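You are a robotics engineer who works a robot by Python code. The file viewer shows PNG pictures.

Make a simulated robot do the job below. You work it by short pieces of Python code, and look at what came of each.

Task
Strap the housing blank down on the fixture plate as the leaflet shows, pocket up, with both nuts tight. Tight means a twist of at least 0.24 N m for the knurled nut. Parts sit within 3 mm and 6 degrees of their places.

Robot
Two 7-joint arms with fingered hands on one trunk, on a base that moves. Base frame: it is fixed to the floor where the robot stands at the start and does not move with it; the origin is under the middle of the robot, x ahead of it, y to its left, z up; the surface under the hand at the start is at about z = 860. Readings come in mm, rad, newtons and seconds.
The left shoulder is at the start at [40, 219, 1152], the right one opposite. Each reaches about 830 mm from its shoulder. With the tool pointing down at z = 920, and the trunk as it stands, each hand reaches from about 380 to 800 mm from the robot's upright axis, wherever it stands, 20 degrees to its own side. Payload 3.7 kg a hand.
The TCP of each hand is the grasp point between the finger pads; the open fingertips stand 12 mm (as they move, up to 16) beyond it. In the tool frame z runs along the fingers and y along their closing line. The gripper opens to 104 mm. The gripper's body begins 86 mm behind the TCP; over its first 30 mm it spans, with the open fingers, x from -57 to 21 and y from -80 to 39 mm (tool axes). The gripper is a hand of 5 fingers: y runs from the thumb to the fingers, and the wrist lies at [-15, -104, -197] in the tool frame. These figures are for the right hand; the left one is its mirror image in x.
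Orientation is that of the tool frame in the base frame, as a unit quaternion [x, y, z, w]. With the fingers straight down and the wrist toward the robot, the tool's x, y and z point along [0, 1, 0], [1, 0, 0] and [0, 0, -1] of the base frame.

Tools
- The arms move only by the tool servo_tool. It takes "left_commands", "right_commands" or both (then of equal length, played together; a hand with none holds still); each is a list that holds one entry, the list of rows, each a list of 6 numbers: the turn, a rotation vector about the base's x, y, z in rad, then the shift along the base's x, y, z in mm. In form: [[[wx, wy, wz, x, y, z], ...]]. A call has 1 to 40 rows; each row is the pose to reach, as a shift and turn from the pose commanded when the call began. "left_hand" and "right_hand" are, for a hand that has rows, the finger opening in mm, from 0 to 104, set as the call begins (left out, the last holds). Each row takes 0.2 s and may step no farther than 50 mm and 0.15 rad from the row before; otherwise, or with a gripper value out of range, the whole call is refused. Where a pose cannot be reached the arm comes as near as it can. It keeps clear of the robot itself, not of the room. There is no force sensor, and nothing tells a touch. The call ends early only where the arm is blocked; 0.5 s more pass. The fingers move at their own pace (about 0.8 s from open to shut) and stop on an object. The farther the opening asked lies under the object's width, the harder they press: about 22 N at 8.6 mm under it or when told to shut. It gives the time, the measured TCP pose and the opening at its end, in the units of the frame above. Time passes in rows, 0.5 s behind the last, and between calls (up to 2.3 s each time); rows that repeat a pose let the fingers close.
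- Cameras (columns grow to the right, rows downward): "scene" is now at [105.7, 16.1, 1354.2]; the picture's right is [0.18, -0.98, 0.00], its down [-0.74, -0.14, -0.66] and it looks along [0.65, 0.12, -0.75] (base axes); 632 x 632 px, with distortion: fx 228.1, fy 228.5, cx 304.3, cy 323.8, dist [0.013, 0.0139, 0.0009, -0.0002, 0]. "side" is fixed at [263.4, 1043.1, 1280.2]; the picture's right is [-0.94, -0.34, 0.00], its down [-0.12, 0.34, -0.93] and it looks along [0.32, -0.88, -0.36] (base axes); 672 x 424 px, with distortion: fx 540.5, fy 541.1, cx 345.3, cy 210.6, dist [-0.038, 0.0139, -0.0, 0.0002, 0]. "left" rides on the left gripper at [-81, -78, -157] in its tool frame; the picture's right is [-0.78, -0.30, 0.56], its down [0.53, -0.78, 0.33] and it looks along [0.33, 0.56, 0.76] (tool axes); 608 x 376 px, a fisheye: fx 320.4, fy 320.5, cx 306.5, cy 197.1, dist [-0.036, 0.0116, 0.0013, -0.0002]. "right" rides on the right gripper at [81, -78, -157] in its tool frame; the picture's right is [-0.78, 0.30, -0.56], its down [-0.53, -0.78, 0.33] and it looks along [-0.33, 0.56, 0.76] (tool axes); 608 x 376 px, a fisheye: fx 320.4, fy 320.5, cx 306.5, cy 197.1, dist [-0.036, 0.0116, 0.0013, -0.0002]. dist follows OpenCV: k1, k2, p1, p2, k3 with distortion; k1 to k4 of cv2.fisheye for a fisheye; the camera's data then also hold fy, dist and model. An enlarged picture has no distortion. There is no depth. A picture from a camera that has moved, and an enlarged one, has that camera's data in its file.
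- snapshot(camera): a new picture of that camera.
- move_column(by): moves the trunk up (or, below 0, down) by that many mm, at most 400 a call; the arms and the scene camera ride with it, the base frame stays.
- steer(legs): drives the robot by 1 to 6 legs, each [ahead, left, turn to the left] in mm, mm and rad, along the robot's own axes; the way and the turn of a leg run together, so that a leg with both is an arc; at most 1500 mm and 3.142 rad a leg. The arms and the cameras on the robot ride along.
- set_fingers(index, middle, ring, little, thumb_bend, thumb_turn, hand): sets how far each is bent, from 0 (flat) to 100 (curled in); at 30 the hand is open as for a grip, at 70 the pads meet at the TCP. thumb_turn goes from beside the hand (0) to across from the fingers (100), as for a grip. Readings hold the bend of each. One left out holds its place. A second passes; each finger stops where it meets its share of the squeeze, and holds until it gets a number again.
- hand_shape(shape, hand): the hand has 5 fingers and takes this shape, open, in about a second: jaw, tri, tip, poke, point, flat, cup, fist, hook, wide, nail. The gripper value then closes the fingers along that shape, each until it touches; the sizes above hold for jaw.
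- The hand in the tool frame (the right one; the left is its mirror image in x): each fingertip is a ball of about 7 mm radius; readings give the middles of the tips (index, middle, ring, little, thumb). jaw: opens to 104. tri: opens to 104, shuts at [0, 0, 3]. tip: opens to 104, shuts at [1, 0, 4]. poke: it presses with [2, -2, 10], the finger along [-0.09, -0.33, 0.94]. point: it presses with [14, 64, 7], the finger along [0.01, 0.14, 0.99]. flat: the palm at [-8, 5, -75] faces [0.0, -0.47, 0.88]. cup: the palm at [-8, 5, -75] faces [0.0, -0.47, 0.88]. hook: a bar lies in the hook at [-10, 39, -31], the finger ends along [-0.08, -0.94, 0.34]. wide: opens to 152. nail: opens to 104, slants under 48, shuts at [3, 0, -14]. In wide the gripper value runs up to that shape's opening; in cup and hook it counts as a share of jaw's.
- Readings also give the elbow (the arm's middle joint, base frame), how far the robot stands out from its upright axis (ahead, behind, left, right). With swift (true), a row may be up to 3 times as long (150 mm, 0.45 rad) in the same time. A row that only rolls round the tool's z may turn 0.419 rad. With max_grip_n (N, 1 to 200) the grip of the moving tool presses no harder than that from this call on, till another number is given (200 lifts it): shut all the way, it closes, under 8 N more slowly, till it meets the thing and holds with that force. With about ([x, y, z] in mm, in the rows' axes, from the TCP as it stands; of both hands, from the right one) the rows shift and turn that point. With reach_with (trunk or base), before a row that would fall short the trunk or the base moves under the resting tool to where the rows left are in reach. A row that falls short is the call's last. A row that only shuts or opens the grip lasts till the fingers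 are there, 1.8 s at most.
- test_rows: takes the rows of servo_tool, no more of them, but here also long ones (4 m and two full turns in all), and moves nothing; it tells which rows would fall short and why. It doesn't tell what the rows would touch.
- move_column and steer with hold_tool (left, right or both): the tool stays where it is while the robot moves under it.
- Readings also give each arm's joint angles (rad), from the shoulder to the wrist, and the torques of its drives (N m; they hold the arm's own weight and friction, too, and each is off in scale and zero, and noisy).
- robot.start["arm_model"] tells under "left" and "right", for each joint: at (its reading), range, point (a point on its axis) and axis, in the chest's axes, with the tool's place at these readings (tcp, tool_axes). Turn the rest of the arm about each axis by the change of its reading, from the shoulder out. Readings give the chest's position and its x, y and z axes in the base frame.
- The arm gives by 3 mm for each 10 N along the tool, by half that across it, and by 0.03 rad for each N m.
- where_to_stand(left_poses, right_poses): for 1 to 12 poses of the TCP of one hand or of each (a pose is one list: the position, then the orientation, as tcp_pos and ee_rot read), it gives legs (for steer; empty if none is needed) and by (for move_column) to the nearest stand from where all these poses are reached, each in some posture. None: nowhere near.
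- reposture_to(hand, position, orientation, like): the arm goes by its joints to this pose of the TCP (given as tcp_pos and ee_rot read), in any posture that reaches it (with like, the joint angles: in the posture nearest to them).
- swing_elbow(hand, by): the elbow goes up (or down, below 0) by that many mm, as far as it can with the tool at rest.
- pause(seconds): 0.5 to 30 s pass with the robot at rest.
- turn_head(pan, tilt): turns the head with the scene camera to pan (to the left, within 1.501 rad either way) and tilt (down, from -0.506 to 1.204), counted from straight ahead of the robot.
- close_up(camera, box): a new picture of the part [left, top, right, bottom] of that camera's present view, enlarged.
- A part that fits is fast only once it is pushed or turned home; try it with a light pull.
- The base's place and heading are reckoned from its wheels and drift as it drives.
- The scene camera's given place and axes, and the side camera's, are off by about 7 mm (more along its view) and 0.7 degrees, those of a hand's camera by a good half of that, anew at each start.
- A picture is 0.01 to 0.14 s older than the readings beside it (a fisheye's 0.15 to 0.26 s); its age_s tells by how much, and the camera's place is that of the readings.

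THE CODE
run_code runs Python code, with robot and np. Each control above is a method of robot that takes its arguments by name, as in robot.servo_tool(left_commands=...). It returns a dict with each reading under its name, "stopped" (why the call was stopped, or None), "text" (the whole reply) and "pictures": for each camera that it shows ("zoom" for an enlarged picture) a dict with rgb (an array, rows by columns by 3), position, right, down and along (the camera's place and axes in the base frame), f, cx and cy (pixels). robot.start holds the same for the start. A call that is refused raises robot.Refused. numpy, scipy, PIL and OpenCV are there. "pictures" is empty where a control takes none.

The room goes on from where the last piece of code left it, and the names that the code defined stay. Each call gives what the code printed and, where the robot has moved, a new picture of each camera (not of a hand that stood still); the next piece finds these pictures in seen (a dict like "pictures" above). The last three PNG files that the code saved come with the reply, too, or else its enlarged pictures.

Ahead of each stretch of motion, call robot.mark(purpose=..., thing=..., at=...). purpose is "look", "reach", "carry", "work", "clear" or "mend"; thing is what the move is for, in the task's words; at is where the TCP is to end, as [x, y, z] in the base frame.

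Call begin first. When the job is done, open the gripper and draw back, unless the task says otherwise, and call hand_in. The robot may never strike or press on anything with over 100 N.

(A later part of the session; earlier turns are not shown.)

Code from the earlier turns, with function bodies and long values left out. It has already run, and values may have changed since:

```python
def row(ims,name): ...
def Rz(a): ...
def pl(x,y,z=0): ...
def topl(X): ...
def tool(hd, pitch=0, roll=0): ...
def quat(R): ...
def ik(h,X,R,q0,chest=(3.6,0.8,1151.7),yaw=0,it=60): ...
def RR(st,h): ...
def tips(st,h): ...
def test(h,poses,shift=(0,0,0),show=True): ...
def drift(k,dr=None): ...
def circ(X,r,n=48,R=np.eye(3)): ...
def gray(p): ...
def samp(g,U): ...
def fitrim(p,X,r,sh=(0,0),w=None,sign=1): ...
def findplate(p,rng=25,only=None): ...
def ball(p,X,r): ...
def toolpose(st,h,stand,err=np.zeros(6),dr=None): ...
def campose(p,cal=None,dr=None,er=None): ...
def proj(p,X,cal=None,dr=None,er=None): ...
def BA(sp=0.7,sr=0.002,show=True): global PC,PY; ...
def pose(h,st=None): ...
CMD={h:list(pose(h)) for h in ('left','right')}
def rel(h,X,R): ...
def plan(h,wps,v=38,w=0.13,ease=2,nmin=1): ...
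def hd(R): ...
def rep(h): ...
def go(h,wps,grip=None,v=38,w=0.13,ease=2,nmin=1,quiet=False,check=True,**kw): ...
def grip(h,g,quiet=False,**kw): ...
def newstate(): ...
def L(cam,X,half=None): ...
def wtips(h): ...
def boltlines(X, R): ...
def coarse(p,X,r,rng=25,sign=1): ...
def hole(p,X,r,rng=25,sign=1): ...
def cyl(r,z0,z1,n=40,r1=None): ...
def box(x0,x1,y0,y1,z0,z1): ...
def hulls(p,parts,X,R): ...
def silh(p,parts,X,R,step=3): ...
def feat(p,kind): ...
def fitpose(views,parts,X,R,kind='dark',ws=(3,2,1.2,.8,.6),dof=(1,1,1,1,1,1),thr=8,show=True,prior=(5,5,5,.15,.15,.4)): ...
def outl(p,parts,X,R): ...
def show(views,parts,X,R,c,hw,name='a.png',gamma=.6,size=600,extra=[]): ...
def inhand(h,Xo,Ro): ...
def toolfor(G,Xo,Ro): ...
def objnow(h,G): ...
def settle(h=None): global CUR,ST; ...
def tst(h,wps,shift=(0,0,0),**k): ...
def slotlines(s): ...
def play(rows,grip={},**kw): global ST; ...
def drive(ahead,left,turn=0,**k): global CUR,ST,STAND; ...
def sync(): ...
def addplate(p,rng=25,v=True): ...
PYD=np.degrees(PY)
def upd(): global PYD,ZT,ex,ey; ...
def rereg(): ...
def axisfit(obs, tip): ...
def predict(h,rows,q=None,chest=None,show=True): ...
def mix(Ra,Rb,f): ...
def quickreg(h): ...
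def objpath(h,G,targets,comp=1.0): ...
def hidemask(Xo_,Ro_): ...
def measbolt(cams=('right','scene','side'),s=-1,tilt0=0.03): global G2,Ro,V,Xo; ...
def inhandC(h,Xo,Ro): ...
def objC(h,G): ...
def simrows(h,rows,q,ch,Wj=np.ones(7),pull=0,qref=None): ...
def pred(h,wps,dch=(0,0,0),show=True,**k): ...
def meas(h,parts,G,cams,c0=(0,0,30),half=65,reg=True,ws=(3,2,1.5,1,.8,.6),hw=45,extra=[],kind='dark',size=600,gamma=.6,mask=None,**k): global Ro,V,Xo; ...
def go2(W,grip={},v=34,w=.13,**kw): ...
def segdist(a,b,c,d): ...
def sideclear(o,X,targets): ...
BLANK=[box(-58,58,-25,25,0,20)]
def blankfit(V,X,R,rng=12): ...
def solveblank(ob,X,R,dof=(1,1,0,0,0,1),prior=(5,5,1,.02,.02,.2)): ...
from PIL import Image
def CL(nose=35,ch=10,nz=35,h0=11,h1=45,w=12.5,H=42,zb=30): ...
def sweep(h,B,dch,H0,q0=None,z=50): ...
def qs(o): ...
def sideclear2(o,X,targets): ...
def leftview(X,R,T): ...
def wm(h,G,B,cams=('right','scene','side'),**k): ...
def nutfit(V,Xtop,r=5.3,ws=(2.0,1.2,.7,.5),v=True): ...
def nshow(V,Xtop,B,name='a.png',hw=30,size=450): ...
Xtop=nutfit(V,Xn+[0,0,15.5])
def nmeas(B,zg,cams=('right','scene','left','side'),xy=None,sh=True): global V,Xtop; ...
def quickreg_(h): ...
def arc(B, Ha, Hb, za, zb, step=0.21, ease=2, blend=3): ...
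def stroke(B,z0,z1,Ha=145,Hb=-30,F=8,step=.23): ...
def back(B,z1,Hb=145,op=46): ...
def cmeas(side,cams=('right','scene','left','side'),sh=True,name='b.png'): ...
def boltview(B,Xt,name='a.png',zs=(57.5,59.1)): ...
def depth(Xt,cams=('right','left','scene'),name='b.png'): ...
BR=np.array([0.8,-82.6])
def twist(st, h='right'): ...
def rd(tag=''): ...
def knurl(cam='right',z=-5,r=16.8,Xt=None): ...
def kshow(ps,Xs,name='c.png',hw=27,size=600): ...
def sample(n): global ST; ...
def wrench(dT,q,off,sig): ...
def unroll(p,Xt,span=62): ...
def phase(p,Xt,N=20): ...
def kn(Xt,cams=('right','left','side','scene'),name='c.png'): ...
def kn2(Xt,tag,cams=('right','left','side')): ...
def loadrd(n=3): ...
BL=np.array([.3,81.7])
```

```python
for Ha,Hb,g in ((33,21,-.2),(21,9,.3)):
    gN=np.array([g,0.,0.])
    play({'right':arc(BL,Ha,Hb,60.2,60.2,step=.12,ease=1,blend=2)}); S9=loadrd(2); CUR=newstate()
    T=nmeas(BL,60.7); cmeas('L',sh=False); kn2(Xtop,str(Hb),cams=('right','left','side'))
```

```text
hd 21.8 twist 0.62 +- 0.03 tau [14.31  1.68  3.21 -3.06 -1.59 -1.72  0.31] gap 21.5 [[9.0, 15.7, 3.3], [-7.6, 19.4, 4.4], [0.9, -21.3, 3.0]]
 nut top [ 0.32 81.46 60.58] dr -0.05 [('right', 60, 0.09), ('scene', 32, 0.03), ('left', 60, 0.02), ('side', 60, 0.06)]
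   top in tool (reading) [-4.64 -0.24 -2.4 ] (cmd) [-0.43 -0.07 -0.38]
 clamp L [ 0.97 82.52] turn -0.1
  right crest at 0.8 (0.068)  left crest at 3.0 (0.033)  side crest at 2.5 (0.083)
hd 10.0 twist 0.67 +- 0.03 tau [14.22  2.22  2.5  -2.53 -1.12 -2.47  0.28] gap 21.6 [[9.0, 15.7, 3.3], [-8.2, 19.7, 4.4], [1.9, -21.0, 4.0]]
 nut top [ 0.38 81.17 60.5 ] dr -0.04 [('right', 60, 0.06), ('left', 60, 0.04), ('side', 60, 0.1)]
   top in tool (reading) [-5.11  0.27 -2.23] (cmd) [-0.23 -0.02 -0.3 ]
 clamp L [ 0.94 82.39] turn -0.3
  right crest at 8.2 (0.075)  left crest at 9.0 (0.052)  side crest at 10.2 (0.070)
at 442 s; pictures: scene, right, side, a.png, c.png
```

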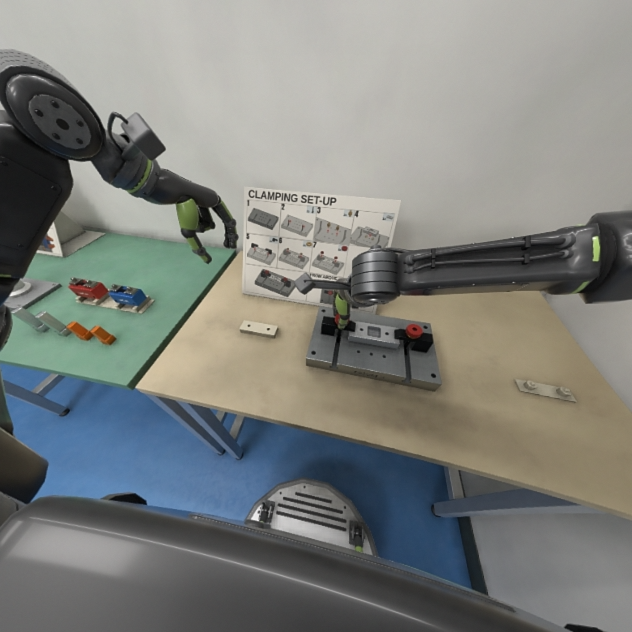

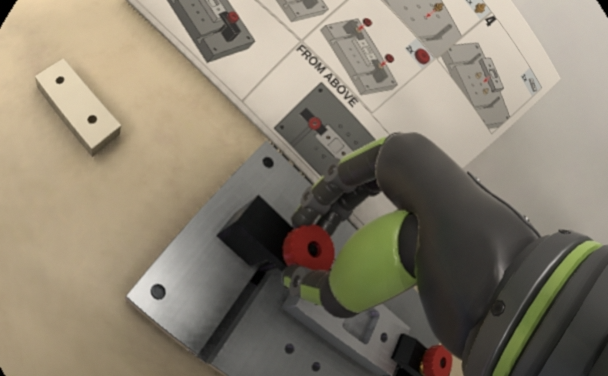

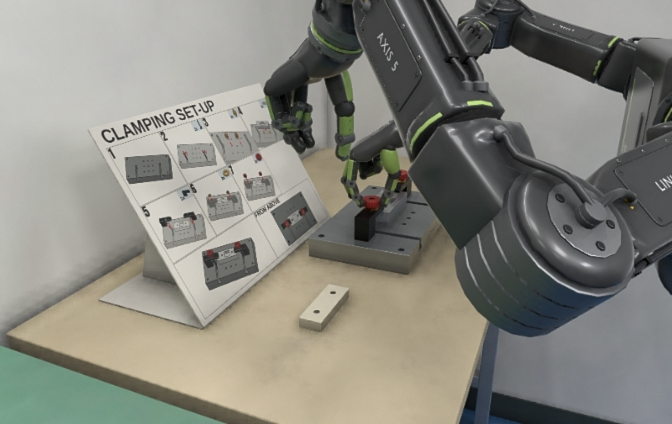

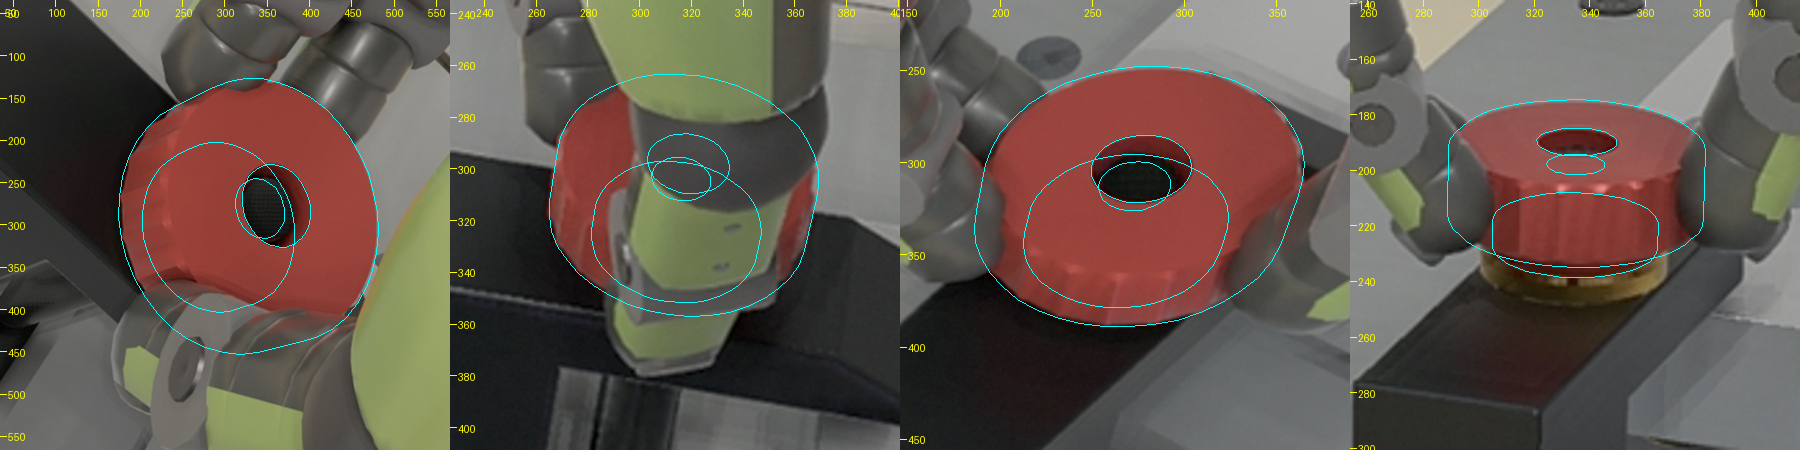

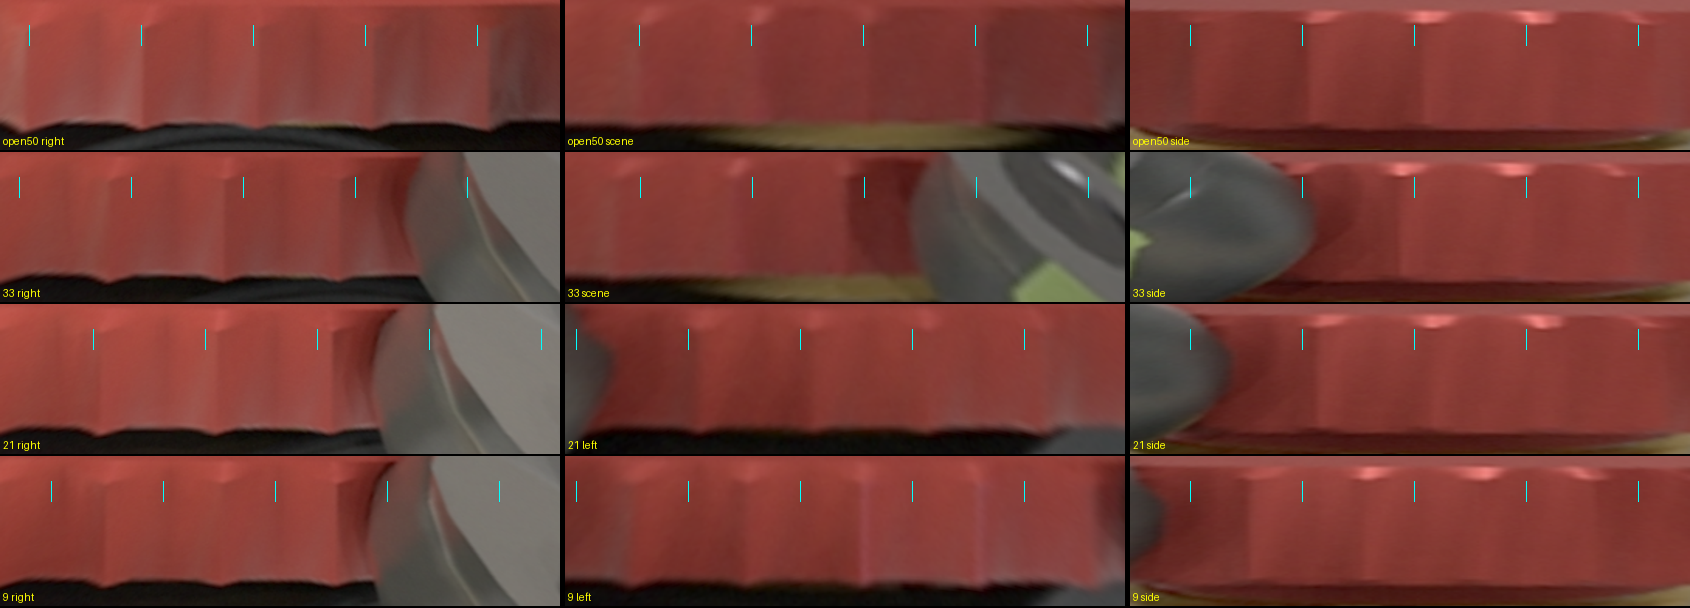

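```python
play({'right':arc(BL,9,-6,60.2,60.2,step=.12,ease=1,blend=2)}); S10=loadrd(2); CUR=newstate()
T=nmeas(BL,60.7,sh=False); kn2(Xtop,'-6',cams=('right','left','side'))
robot.mark(purpose='clear',thing='first knurled nut',at=(CMD['right'][0]+[0,0,28]).tolist())
grip('right',56,quiet=True); S11=loadrd(2); CUR=newstate()
T=nmeas(BL,60.7); cmeas('L',sh=False); kn2(Xtop,'open',cams=('right','left','side')); depth(Xtop,cams=('right','left'))
```

```text
hd -5.1 twist 0.60 +- 0.03 tau [14.34  2.04  2.44 -2.36 -0.99 -2.49  0.29] gap 21.6 [[10.1, 15.6, 3.5], [-9.4, 20.4, 4.6], [-0.6, -21.3, 2.9]]
 nut top [ 0.35 81.19 60.48] dr -0.05 [('right', 60, 0.11), ('left', 60, 0.07), ('side', 60, 0.07)]
   top in tool (reading) [-2.21  0.71 -0.71] (cmd) [-0.21  0.09 -0.28]
  right crest at 17.8 (0.069)  left crest at 0.5 (0.055)  side crest at 1.4 (0.077)
hd -5.7 twist 0.16 +- 0.03 tau [13.51  0.48  3.91 -0.83 -1.05 -0.48  0.19] gap 55.5 [[8.6, 35.8, 4.3], [-8.9, 35.7, 4.1], [0.0, -35.8, 3.6]]
 nut top [ 0.33 81.   60.63] dr -0.06 [('right', 60, 0.1), ('left', 60, 0.06), ('side', 60, 0.06)]
   top in tool (reading) [-0.68 -0.15 -1.55] (cmd) [-0.4   0.07 -0.43]
 clamp L [ 0.88 82.27] turn -0.5
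  right crest at 1.9 (0.041)  left crest at 2.3 (0.035)  side crest at 2.8 (0.065)
 bolt end below nut top [('right', np.float64(1.9), np.float64(0.66)), ('left', np.float64(2.2), np.float64(0.61))]
at 446 s; pictures: scene, right, side, a.png, c.png, b.png
```

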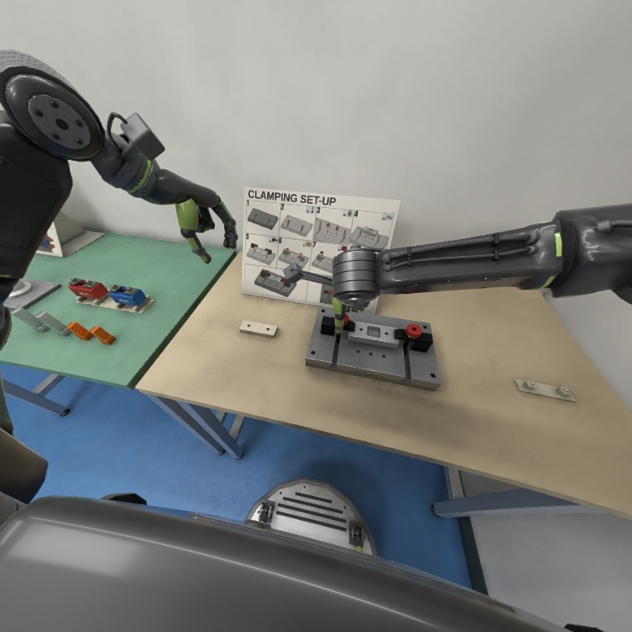

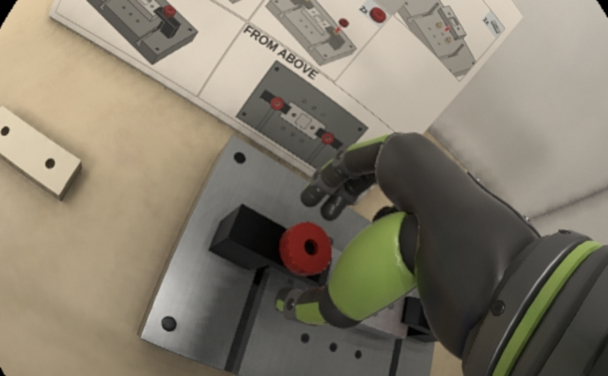

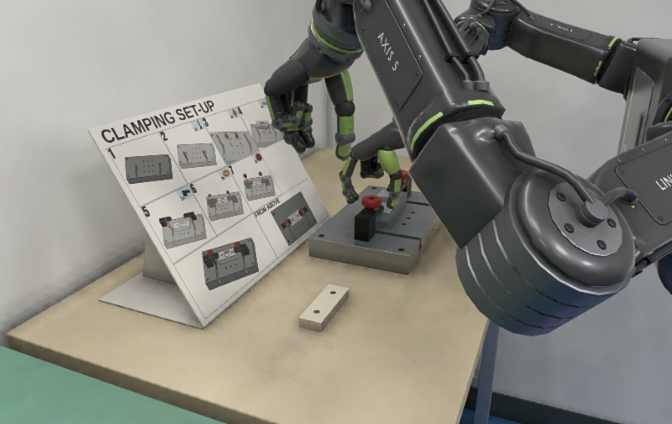

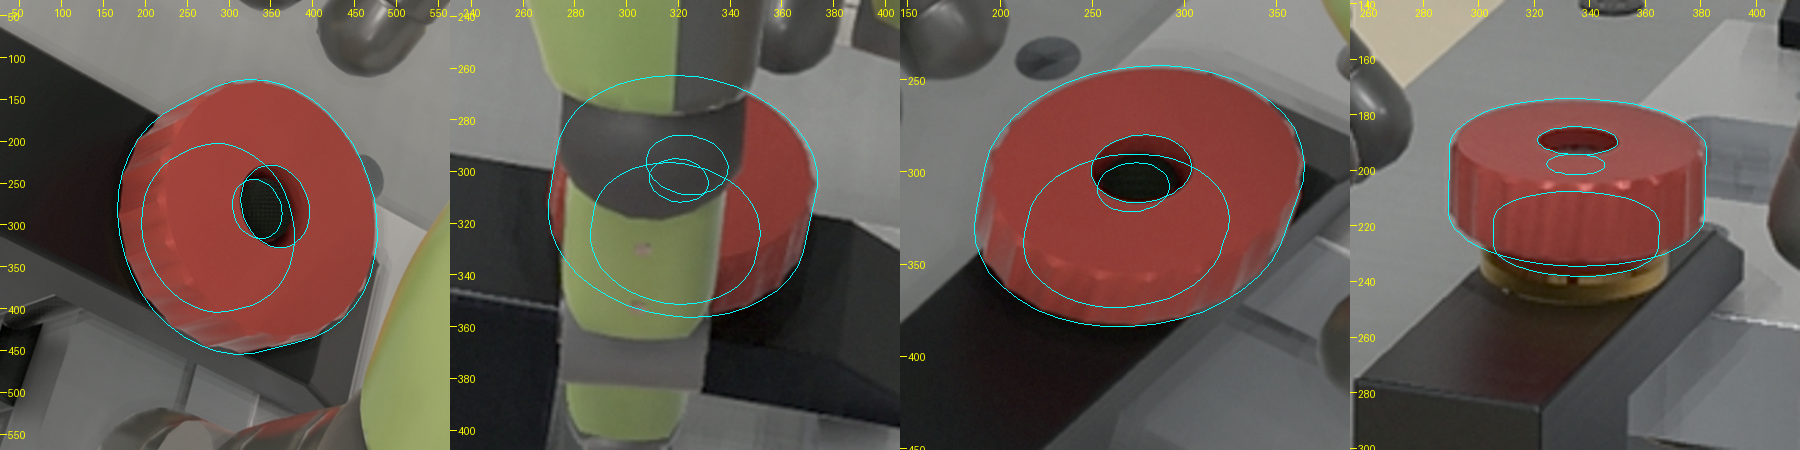

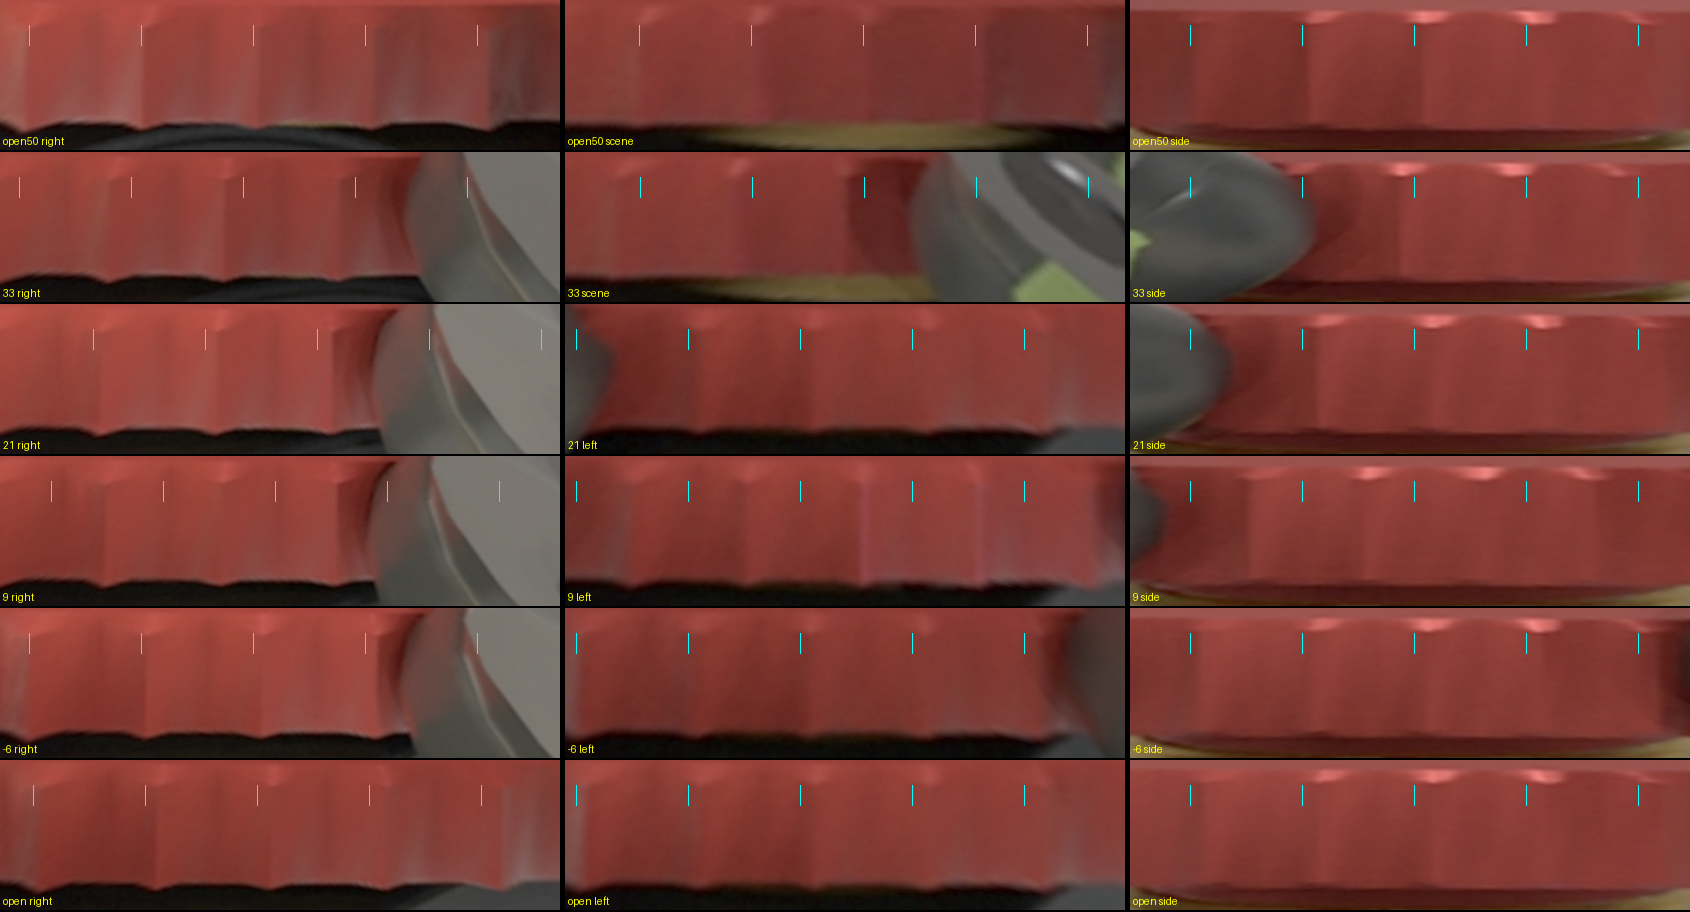

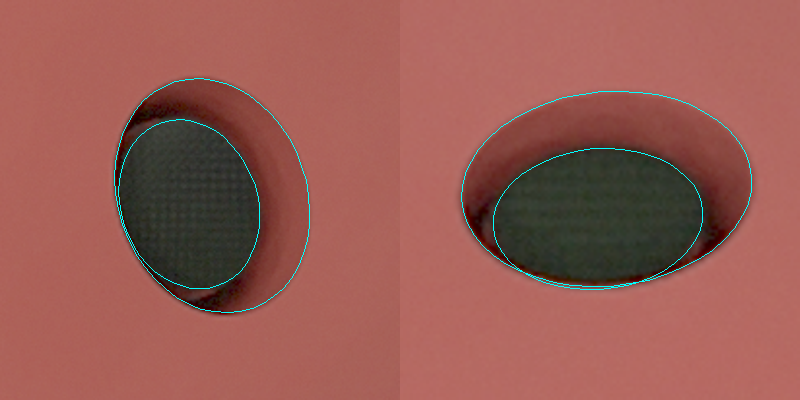

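```python
X0=CMD['right'][0]; Xe=np.array([470,-20,1050.])
wr=[(X0+[0,0,40],None),(X0+[-15,-70,85],None),(Xe,tool(-5))]
o=pred('right',wr)
robot.mark(purpose='clear',thing='fixture',at=Xe.tolist())
go('right',wr,grip=80); settle(); quickreg('left'); quickreg('right')
for s_,B in (('L',BL),('R',BR)):
    T=nmeas(B,60.7,sh=False); cmeas(s_,sh=False); kn2(Xtop,s_,cams=('right','scene','side'))
row([Image.fromarray(L('scene',pl(0,0,30),62)['rgb']),Image.fromarray(L('right',pl(0,0,30),130)['rgb']),Image.fromarray(L('left',pl(0,0,30),75)['rgb'])],'a.png')
```

```text
elbow min y -278, max y -71, min z 1234 at [ 214. -278. 1234.] end q [ 2.15  1.1  -1.87  2.23  1.31 -1.36  1.24] end elbow [ 214. -278. 1234.] max e 0.3
right t 449.2 tcp [ 470.39  -20.31 1051.5 ] err [ 0.39 -0.31  1.5 ] rot err deg [ 0.    0.   -0.18] hd -5.2 gap 79.7 
   q [2.161, 1.094, -1.869, 2.231, 1.312, -1.367, 1.25] elbow [215.0, -273.9, 1234.0] chestz 1150.6 
   tips [[9.3, 46.4, 4.6], [-8.4, 47.0, 4.5], [-25.6, -7.3, -54.4], [-35.6, -8.3, -61.6], [0.8, -47.8, 3.9]] tau [10.07, -3.51, 3.86, -2.06, -0.96, -0.03, 0.13]
 reg left 14 [-0.3  -0.77  0.69] [-0.06 -0.02 -0.01] rms 0.5
 reg scene 7 [-0.13  0.18 -0.04] [0.02 0.02 0.01] rms 0.2
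 reg right 11 [ 0.33  0.6  -0.41] [ 0.02 -0.02 -0.01] rms 0.3
 reg scene 7 [-0.13  0.18 -0.04] [0.02 0.02 0.01] rms 0.2
 nut top [ 0.23 81.23 60.75] dr -0.09 [('right', 60, 0.05), ('scene', 60, 0.09), ('left', 60, 0.03), ('side', 60, 0.06)]
   top in tool (reading) [235.81  29.48  94.62] (cmd) [235.44  30.65  93.12]
 clamp L [ 0.91 82.26] turn -0.3
  right crest at 1.5 (0.056)  scene crest at 1.8 (0.035)  side crest at 2.9 (0.069)
 nut top [  0.33 -81.53  60.89] dr -0.07 [('right', 60, 0.03), ('scene', 60, 0.04), ('left', 60, 0.07), ('side', 60, 0.05)]
   top in tool (reading) [73.26 37.61 94.49] (cmd) [72.86 38.26 92.99]
 clamp R [  0.67 -81.8 ] turn -0.9
  right crest at 1.7 (0.034)  scene crest at 1.8 (0.047)  side crest at 2.7 (0.081)
at 450 s; pictures: scene, right, side, c.png, a.png
```

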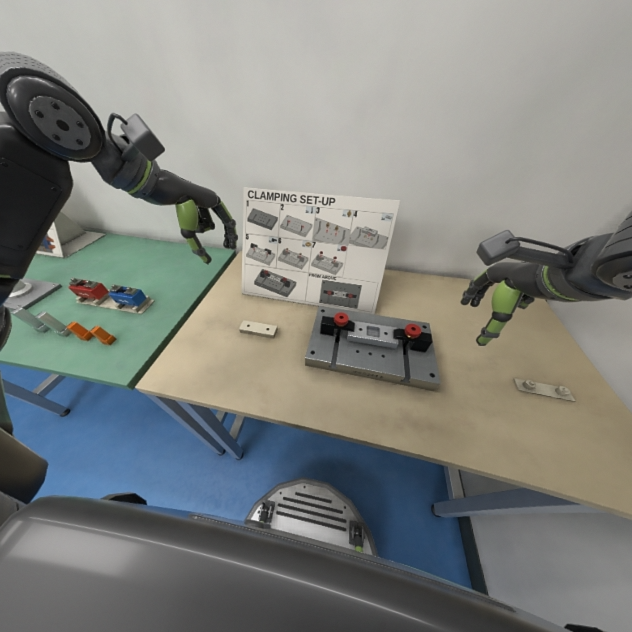

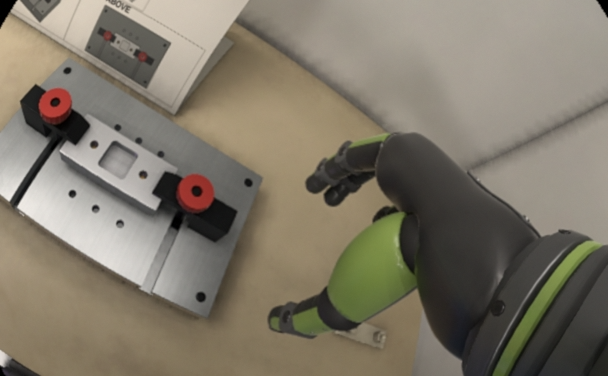

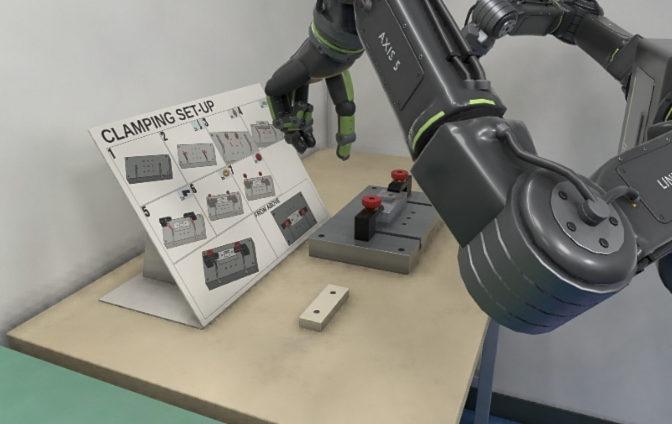

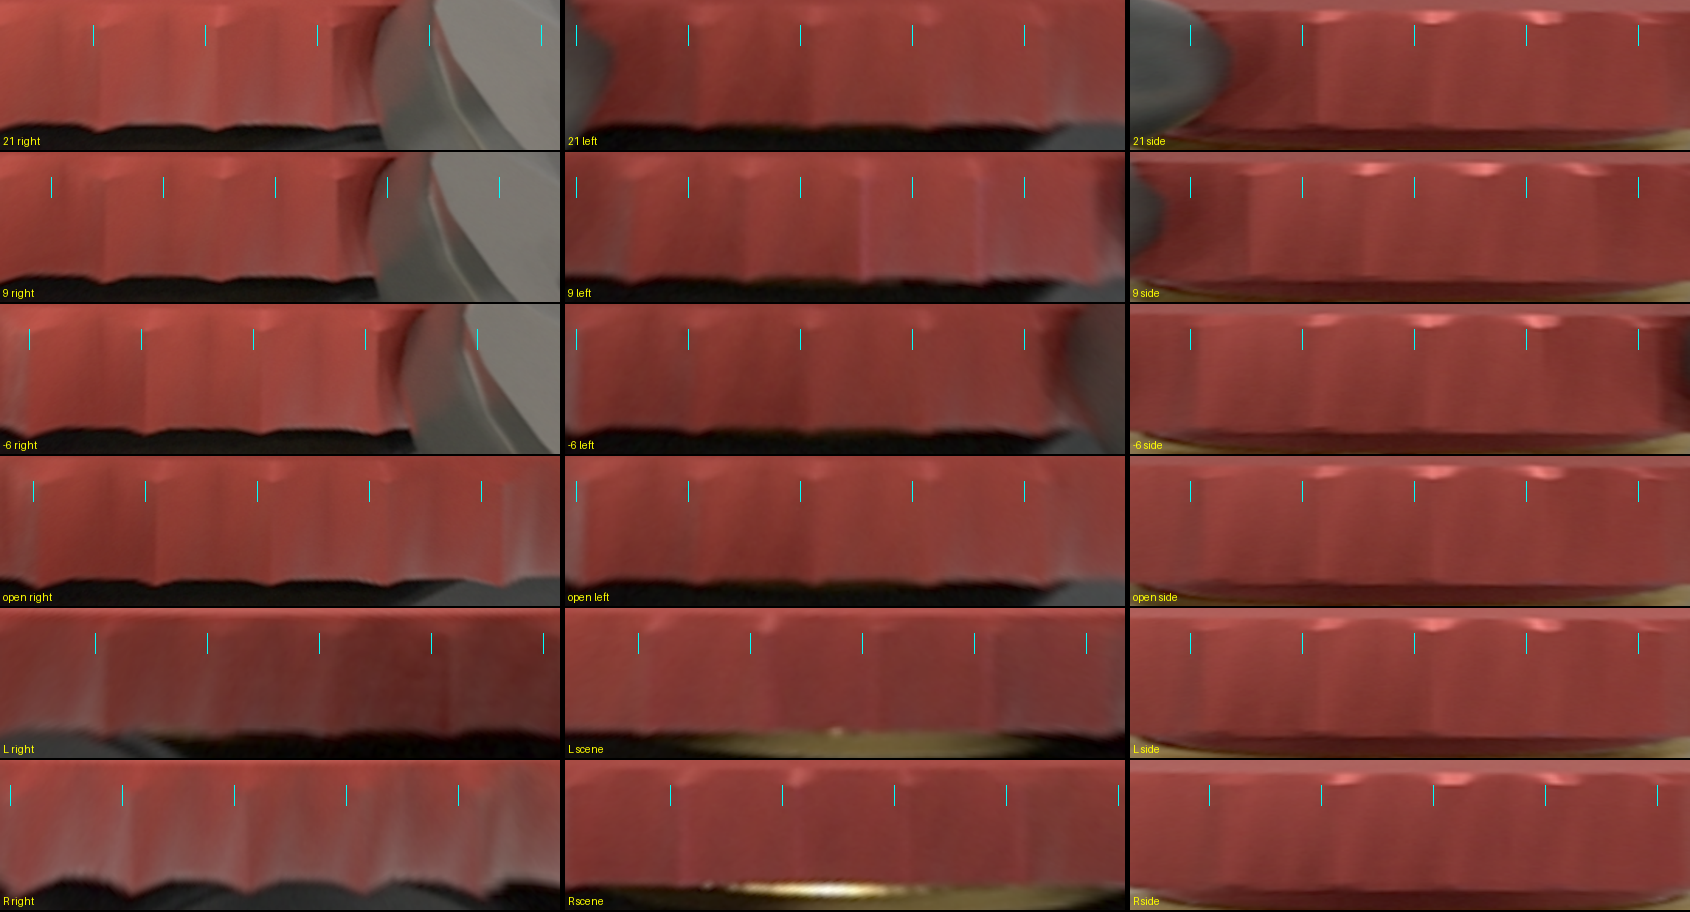

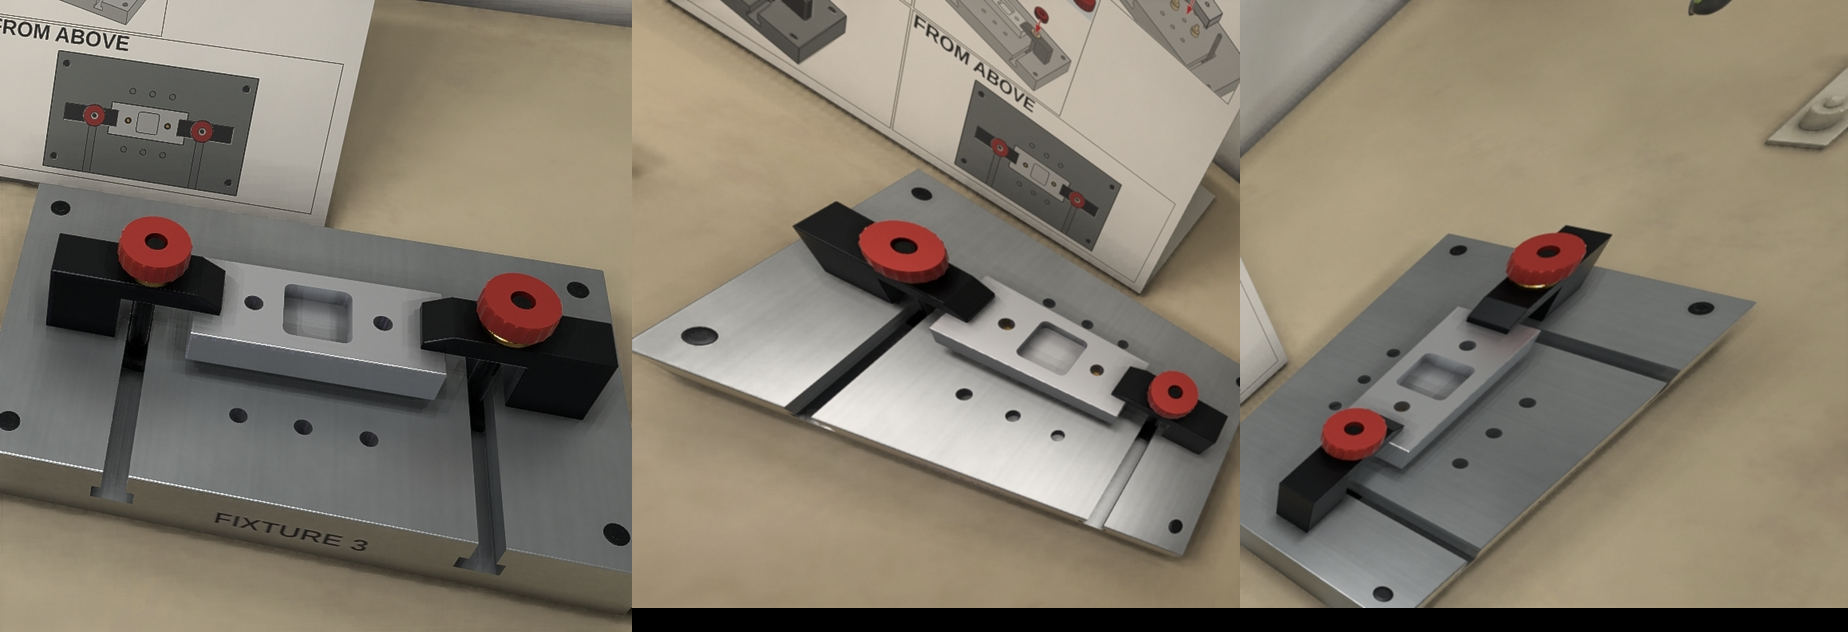

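```python
Xb=pl(0.6,1.0,10); Rb=Rz(np.radians(PYD+90))
V=[L('scene',pl(0,0,30),45),L('right',pl(0,0,30),70),L('left',pl(0,0,30),45),L('side',pl(0,0,30),35)]
ob=blankfit(V,Xb,Rb); Xb,Rb=solveblank(ob,Xb,Rb,dof=(1,1,1,1,0,1),prior=(5,5,5,.05,.05,.2))
print('blank',topl(Xb),'turn',np.degrees(np.arctan2(Rb[1,0],Rb[0,0]))-PYD-90,'tilt',np.degrees(Rb[:2,2]))
show(V,BLANK,Xb,Rb,pl(0,0,25),75,name='b.png',size=450,gamma=.8)
p0=robot.start['pictures']
row([Image.fromarray(p0['side']['rgb']),Image.fromarray(robot.snapshot(camera='side')['pictures']['side']['rgb'])],'a.png')
row([Image.fromarray(p0['scene']['rgb']),Image.fromarray(robot.snapshot(camera='scene')['pictures']['scene']['rgb'])],'c.png')
```

```text
scene 1 [0.2 1.6] 0.04 57 -0.02 True
   scene -1 [0.2 0.2] 0.03 52 -0.02 True
   right 1 [-0.4  1.3] 0.03 69 -0.03 True
   right -1 [ 0.6 -0.2] 0.04 66 -0.04 True
   left 1 [1.  0.6] 0.03 34 -0.02 True
   left -1 [-0.7 -0. ] 0.04 29 -0.03 True
   side 1 [6.9 8.2] 0.6 0 -0.3 False
   side -1 [-0.2  1. ] 0.05 15 -0.03 True
res [-0.2 -0.6 -0.2 -0.1  0.2  0.4 -0.1  0.7  0.2  0.2  0.2  0.6 -0.9 -0.7 -0.  -0.  -0.1  0.   0. ]
blank [0.53 0.88 9.69] turn 0.5351735508188113 tilt [ 0.   -0.02]
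at 450 s; pictures: b.png, a.png, c.png
```

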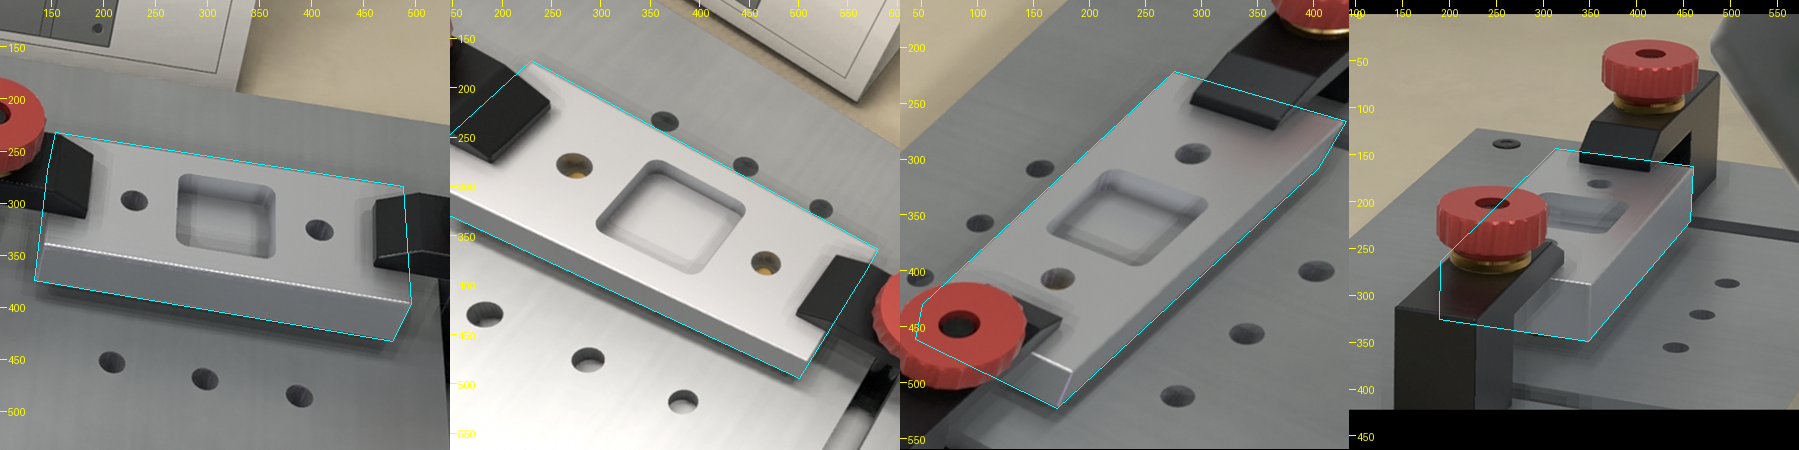

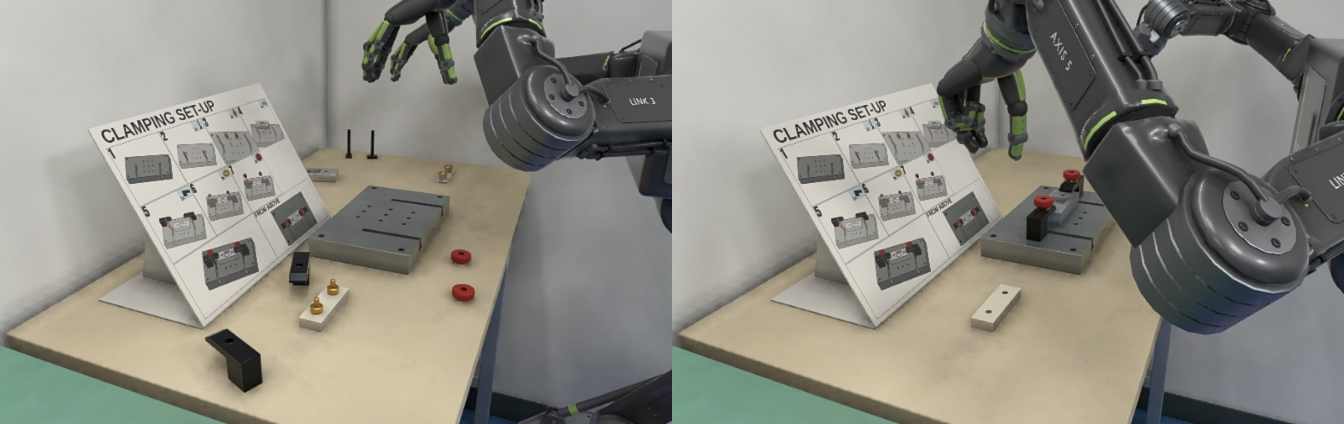

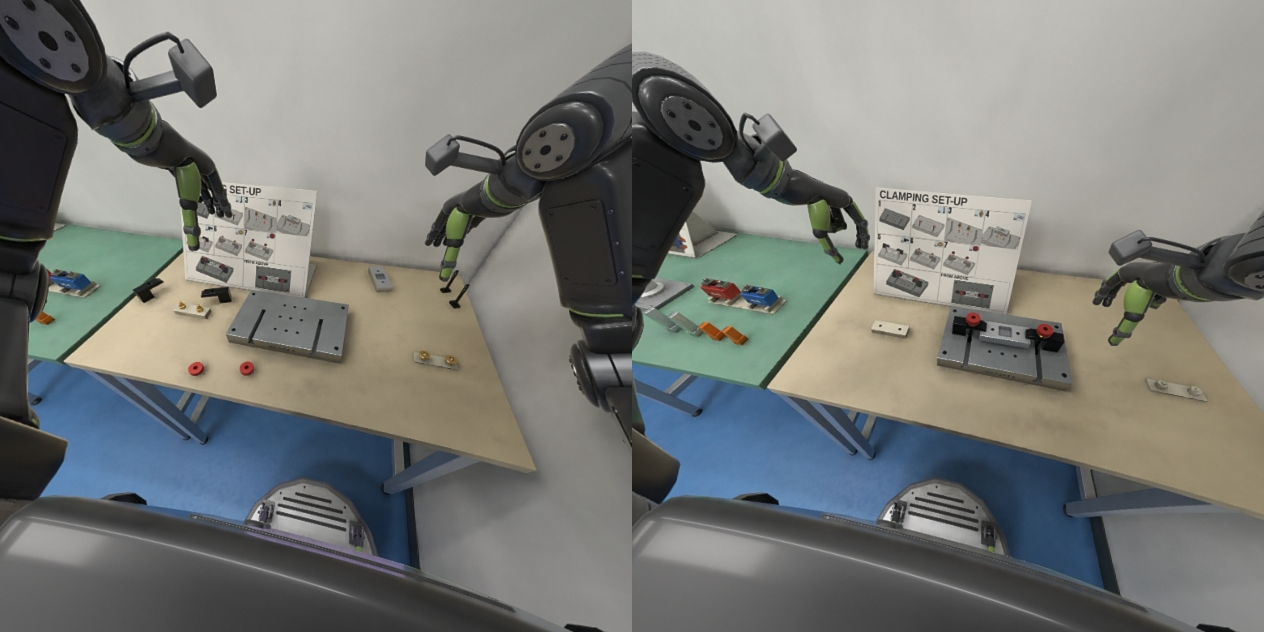

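Request:
hand_in()

```text
Handed in.
```

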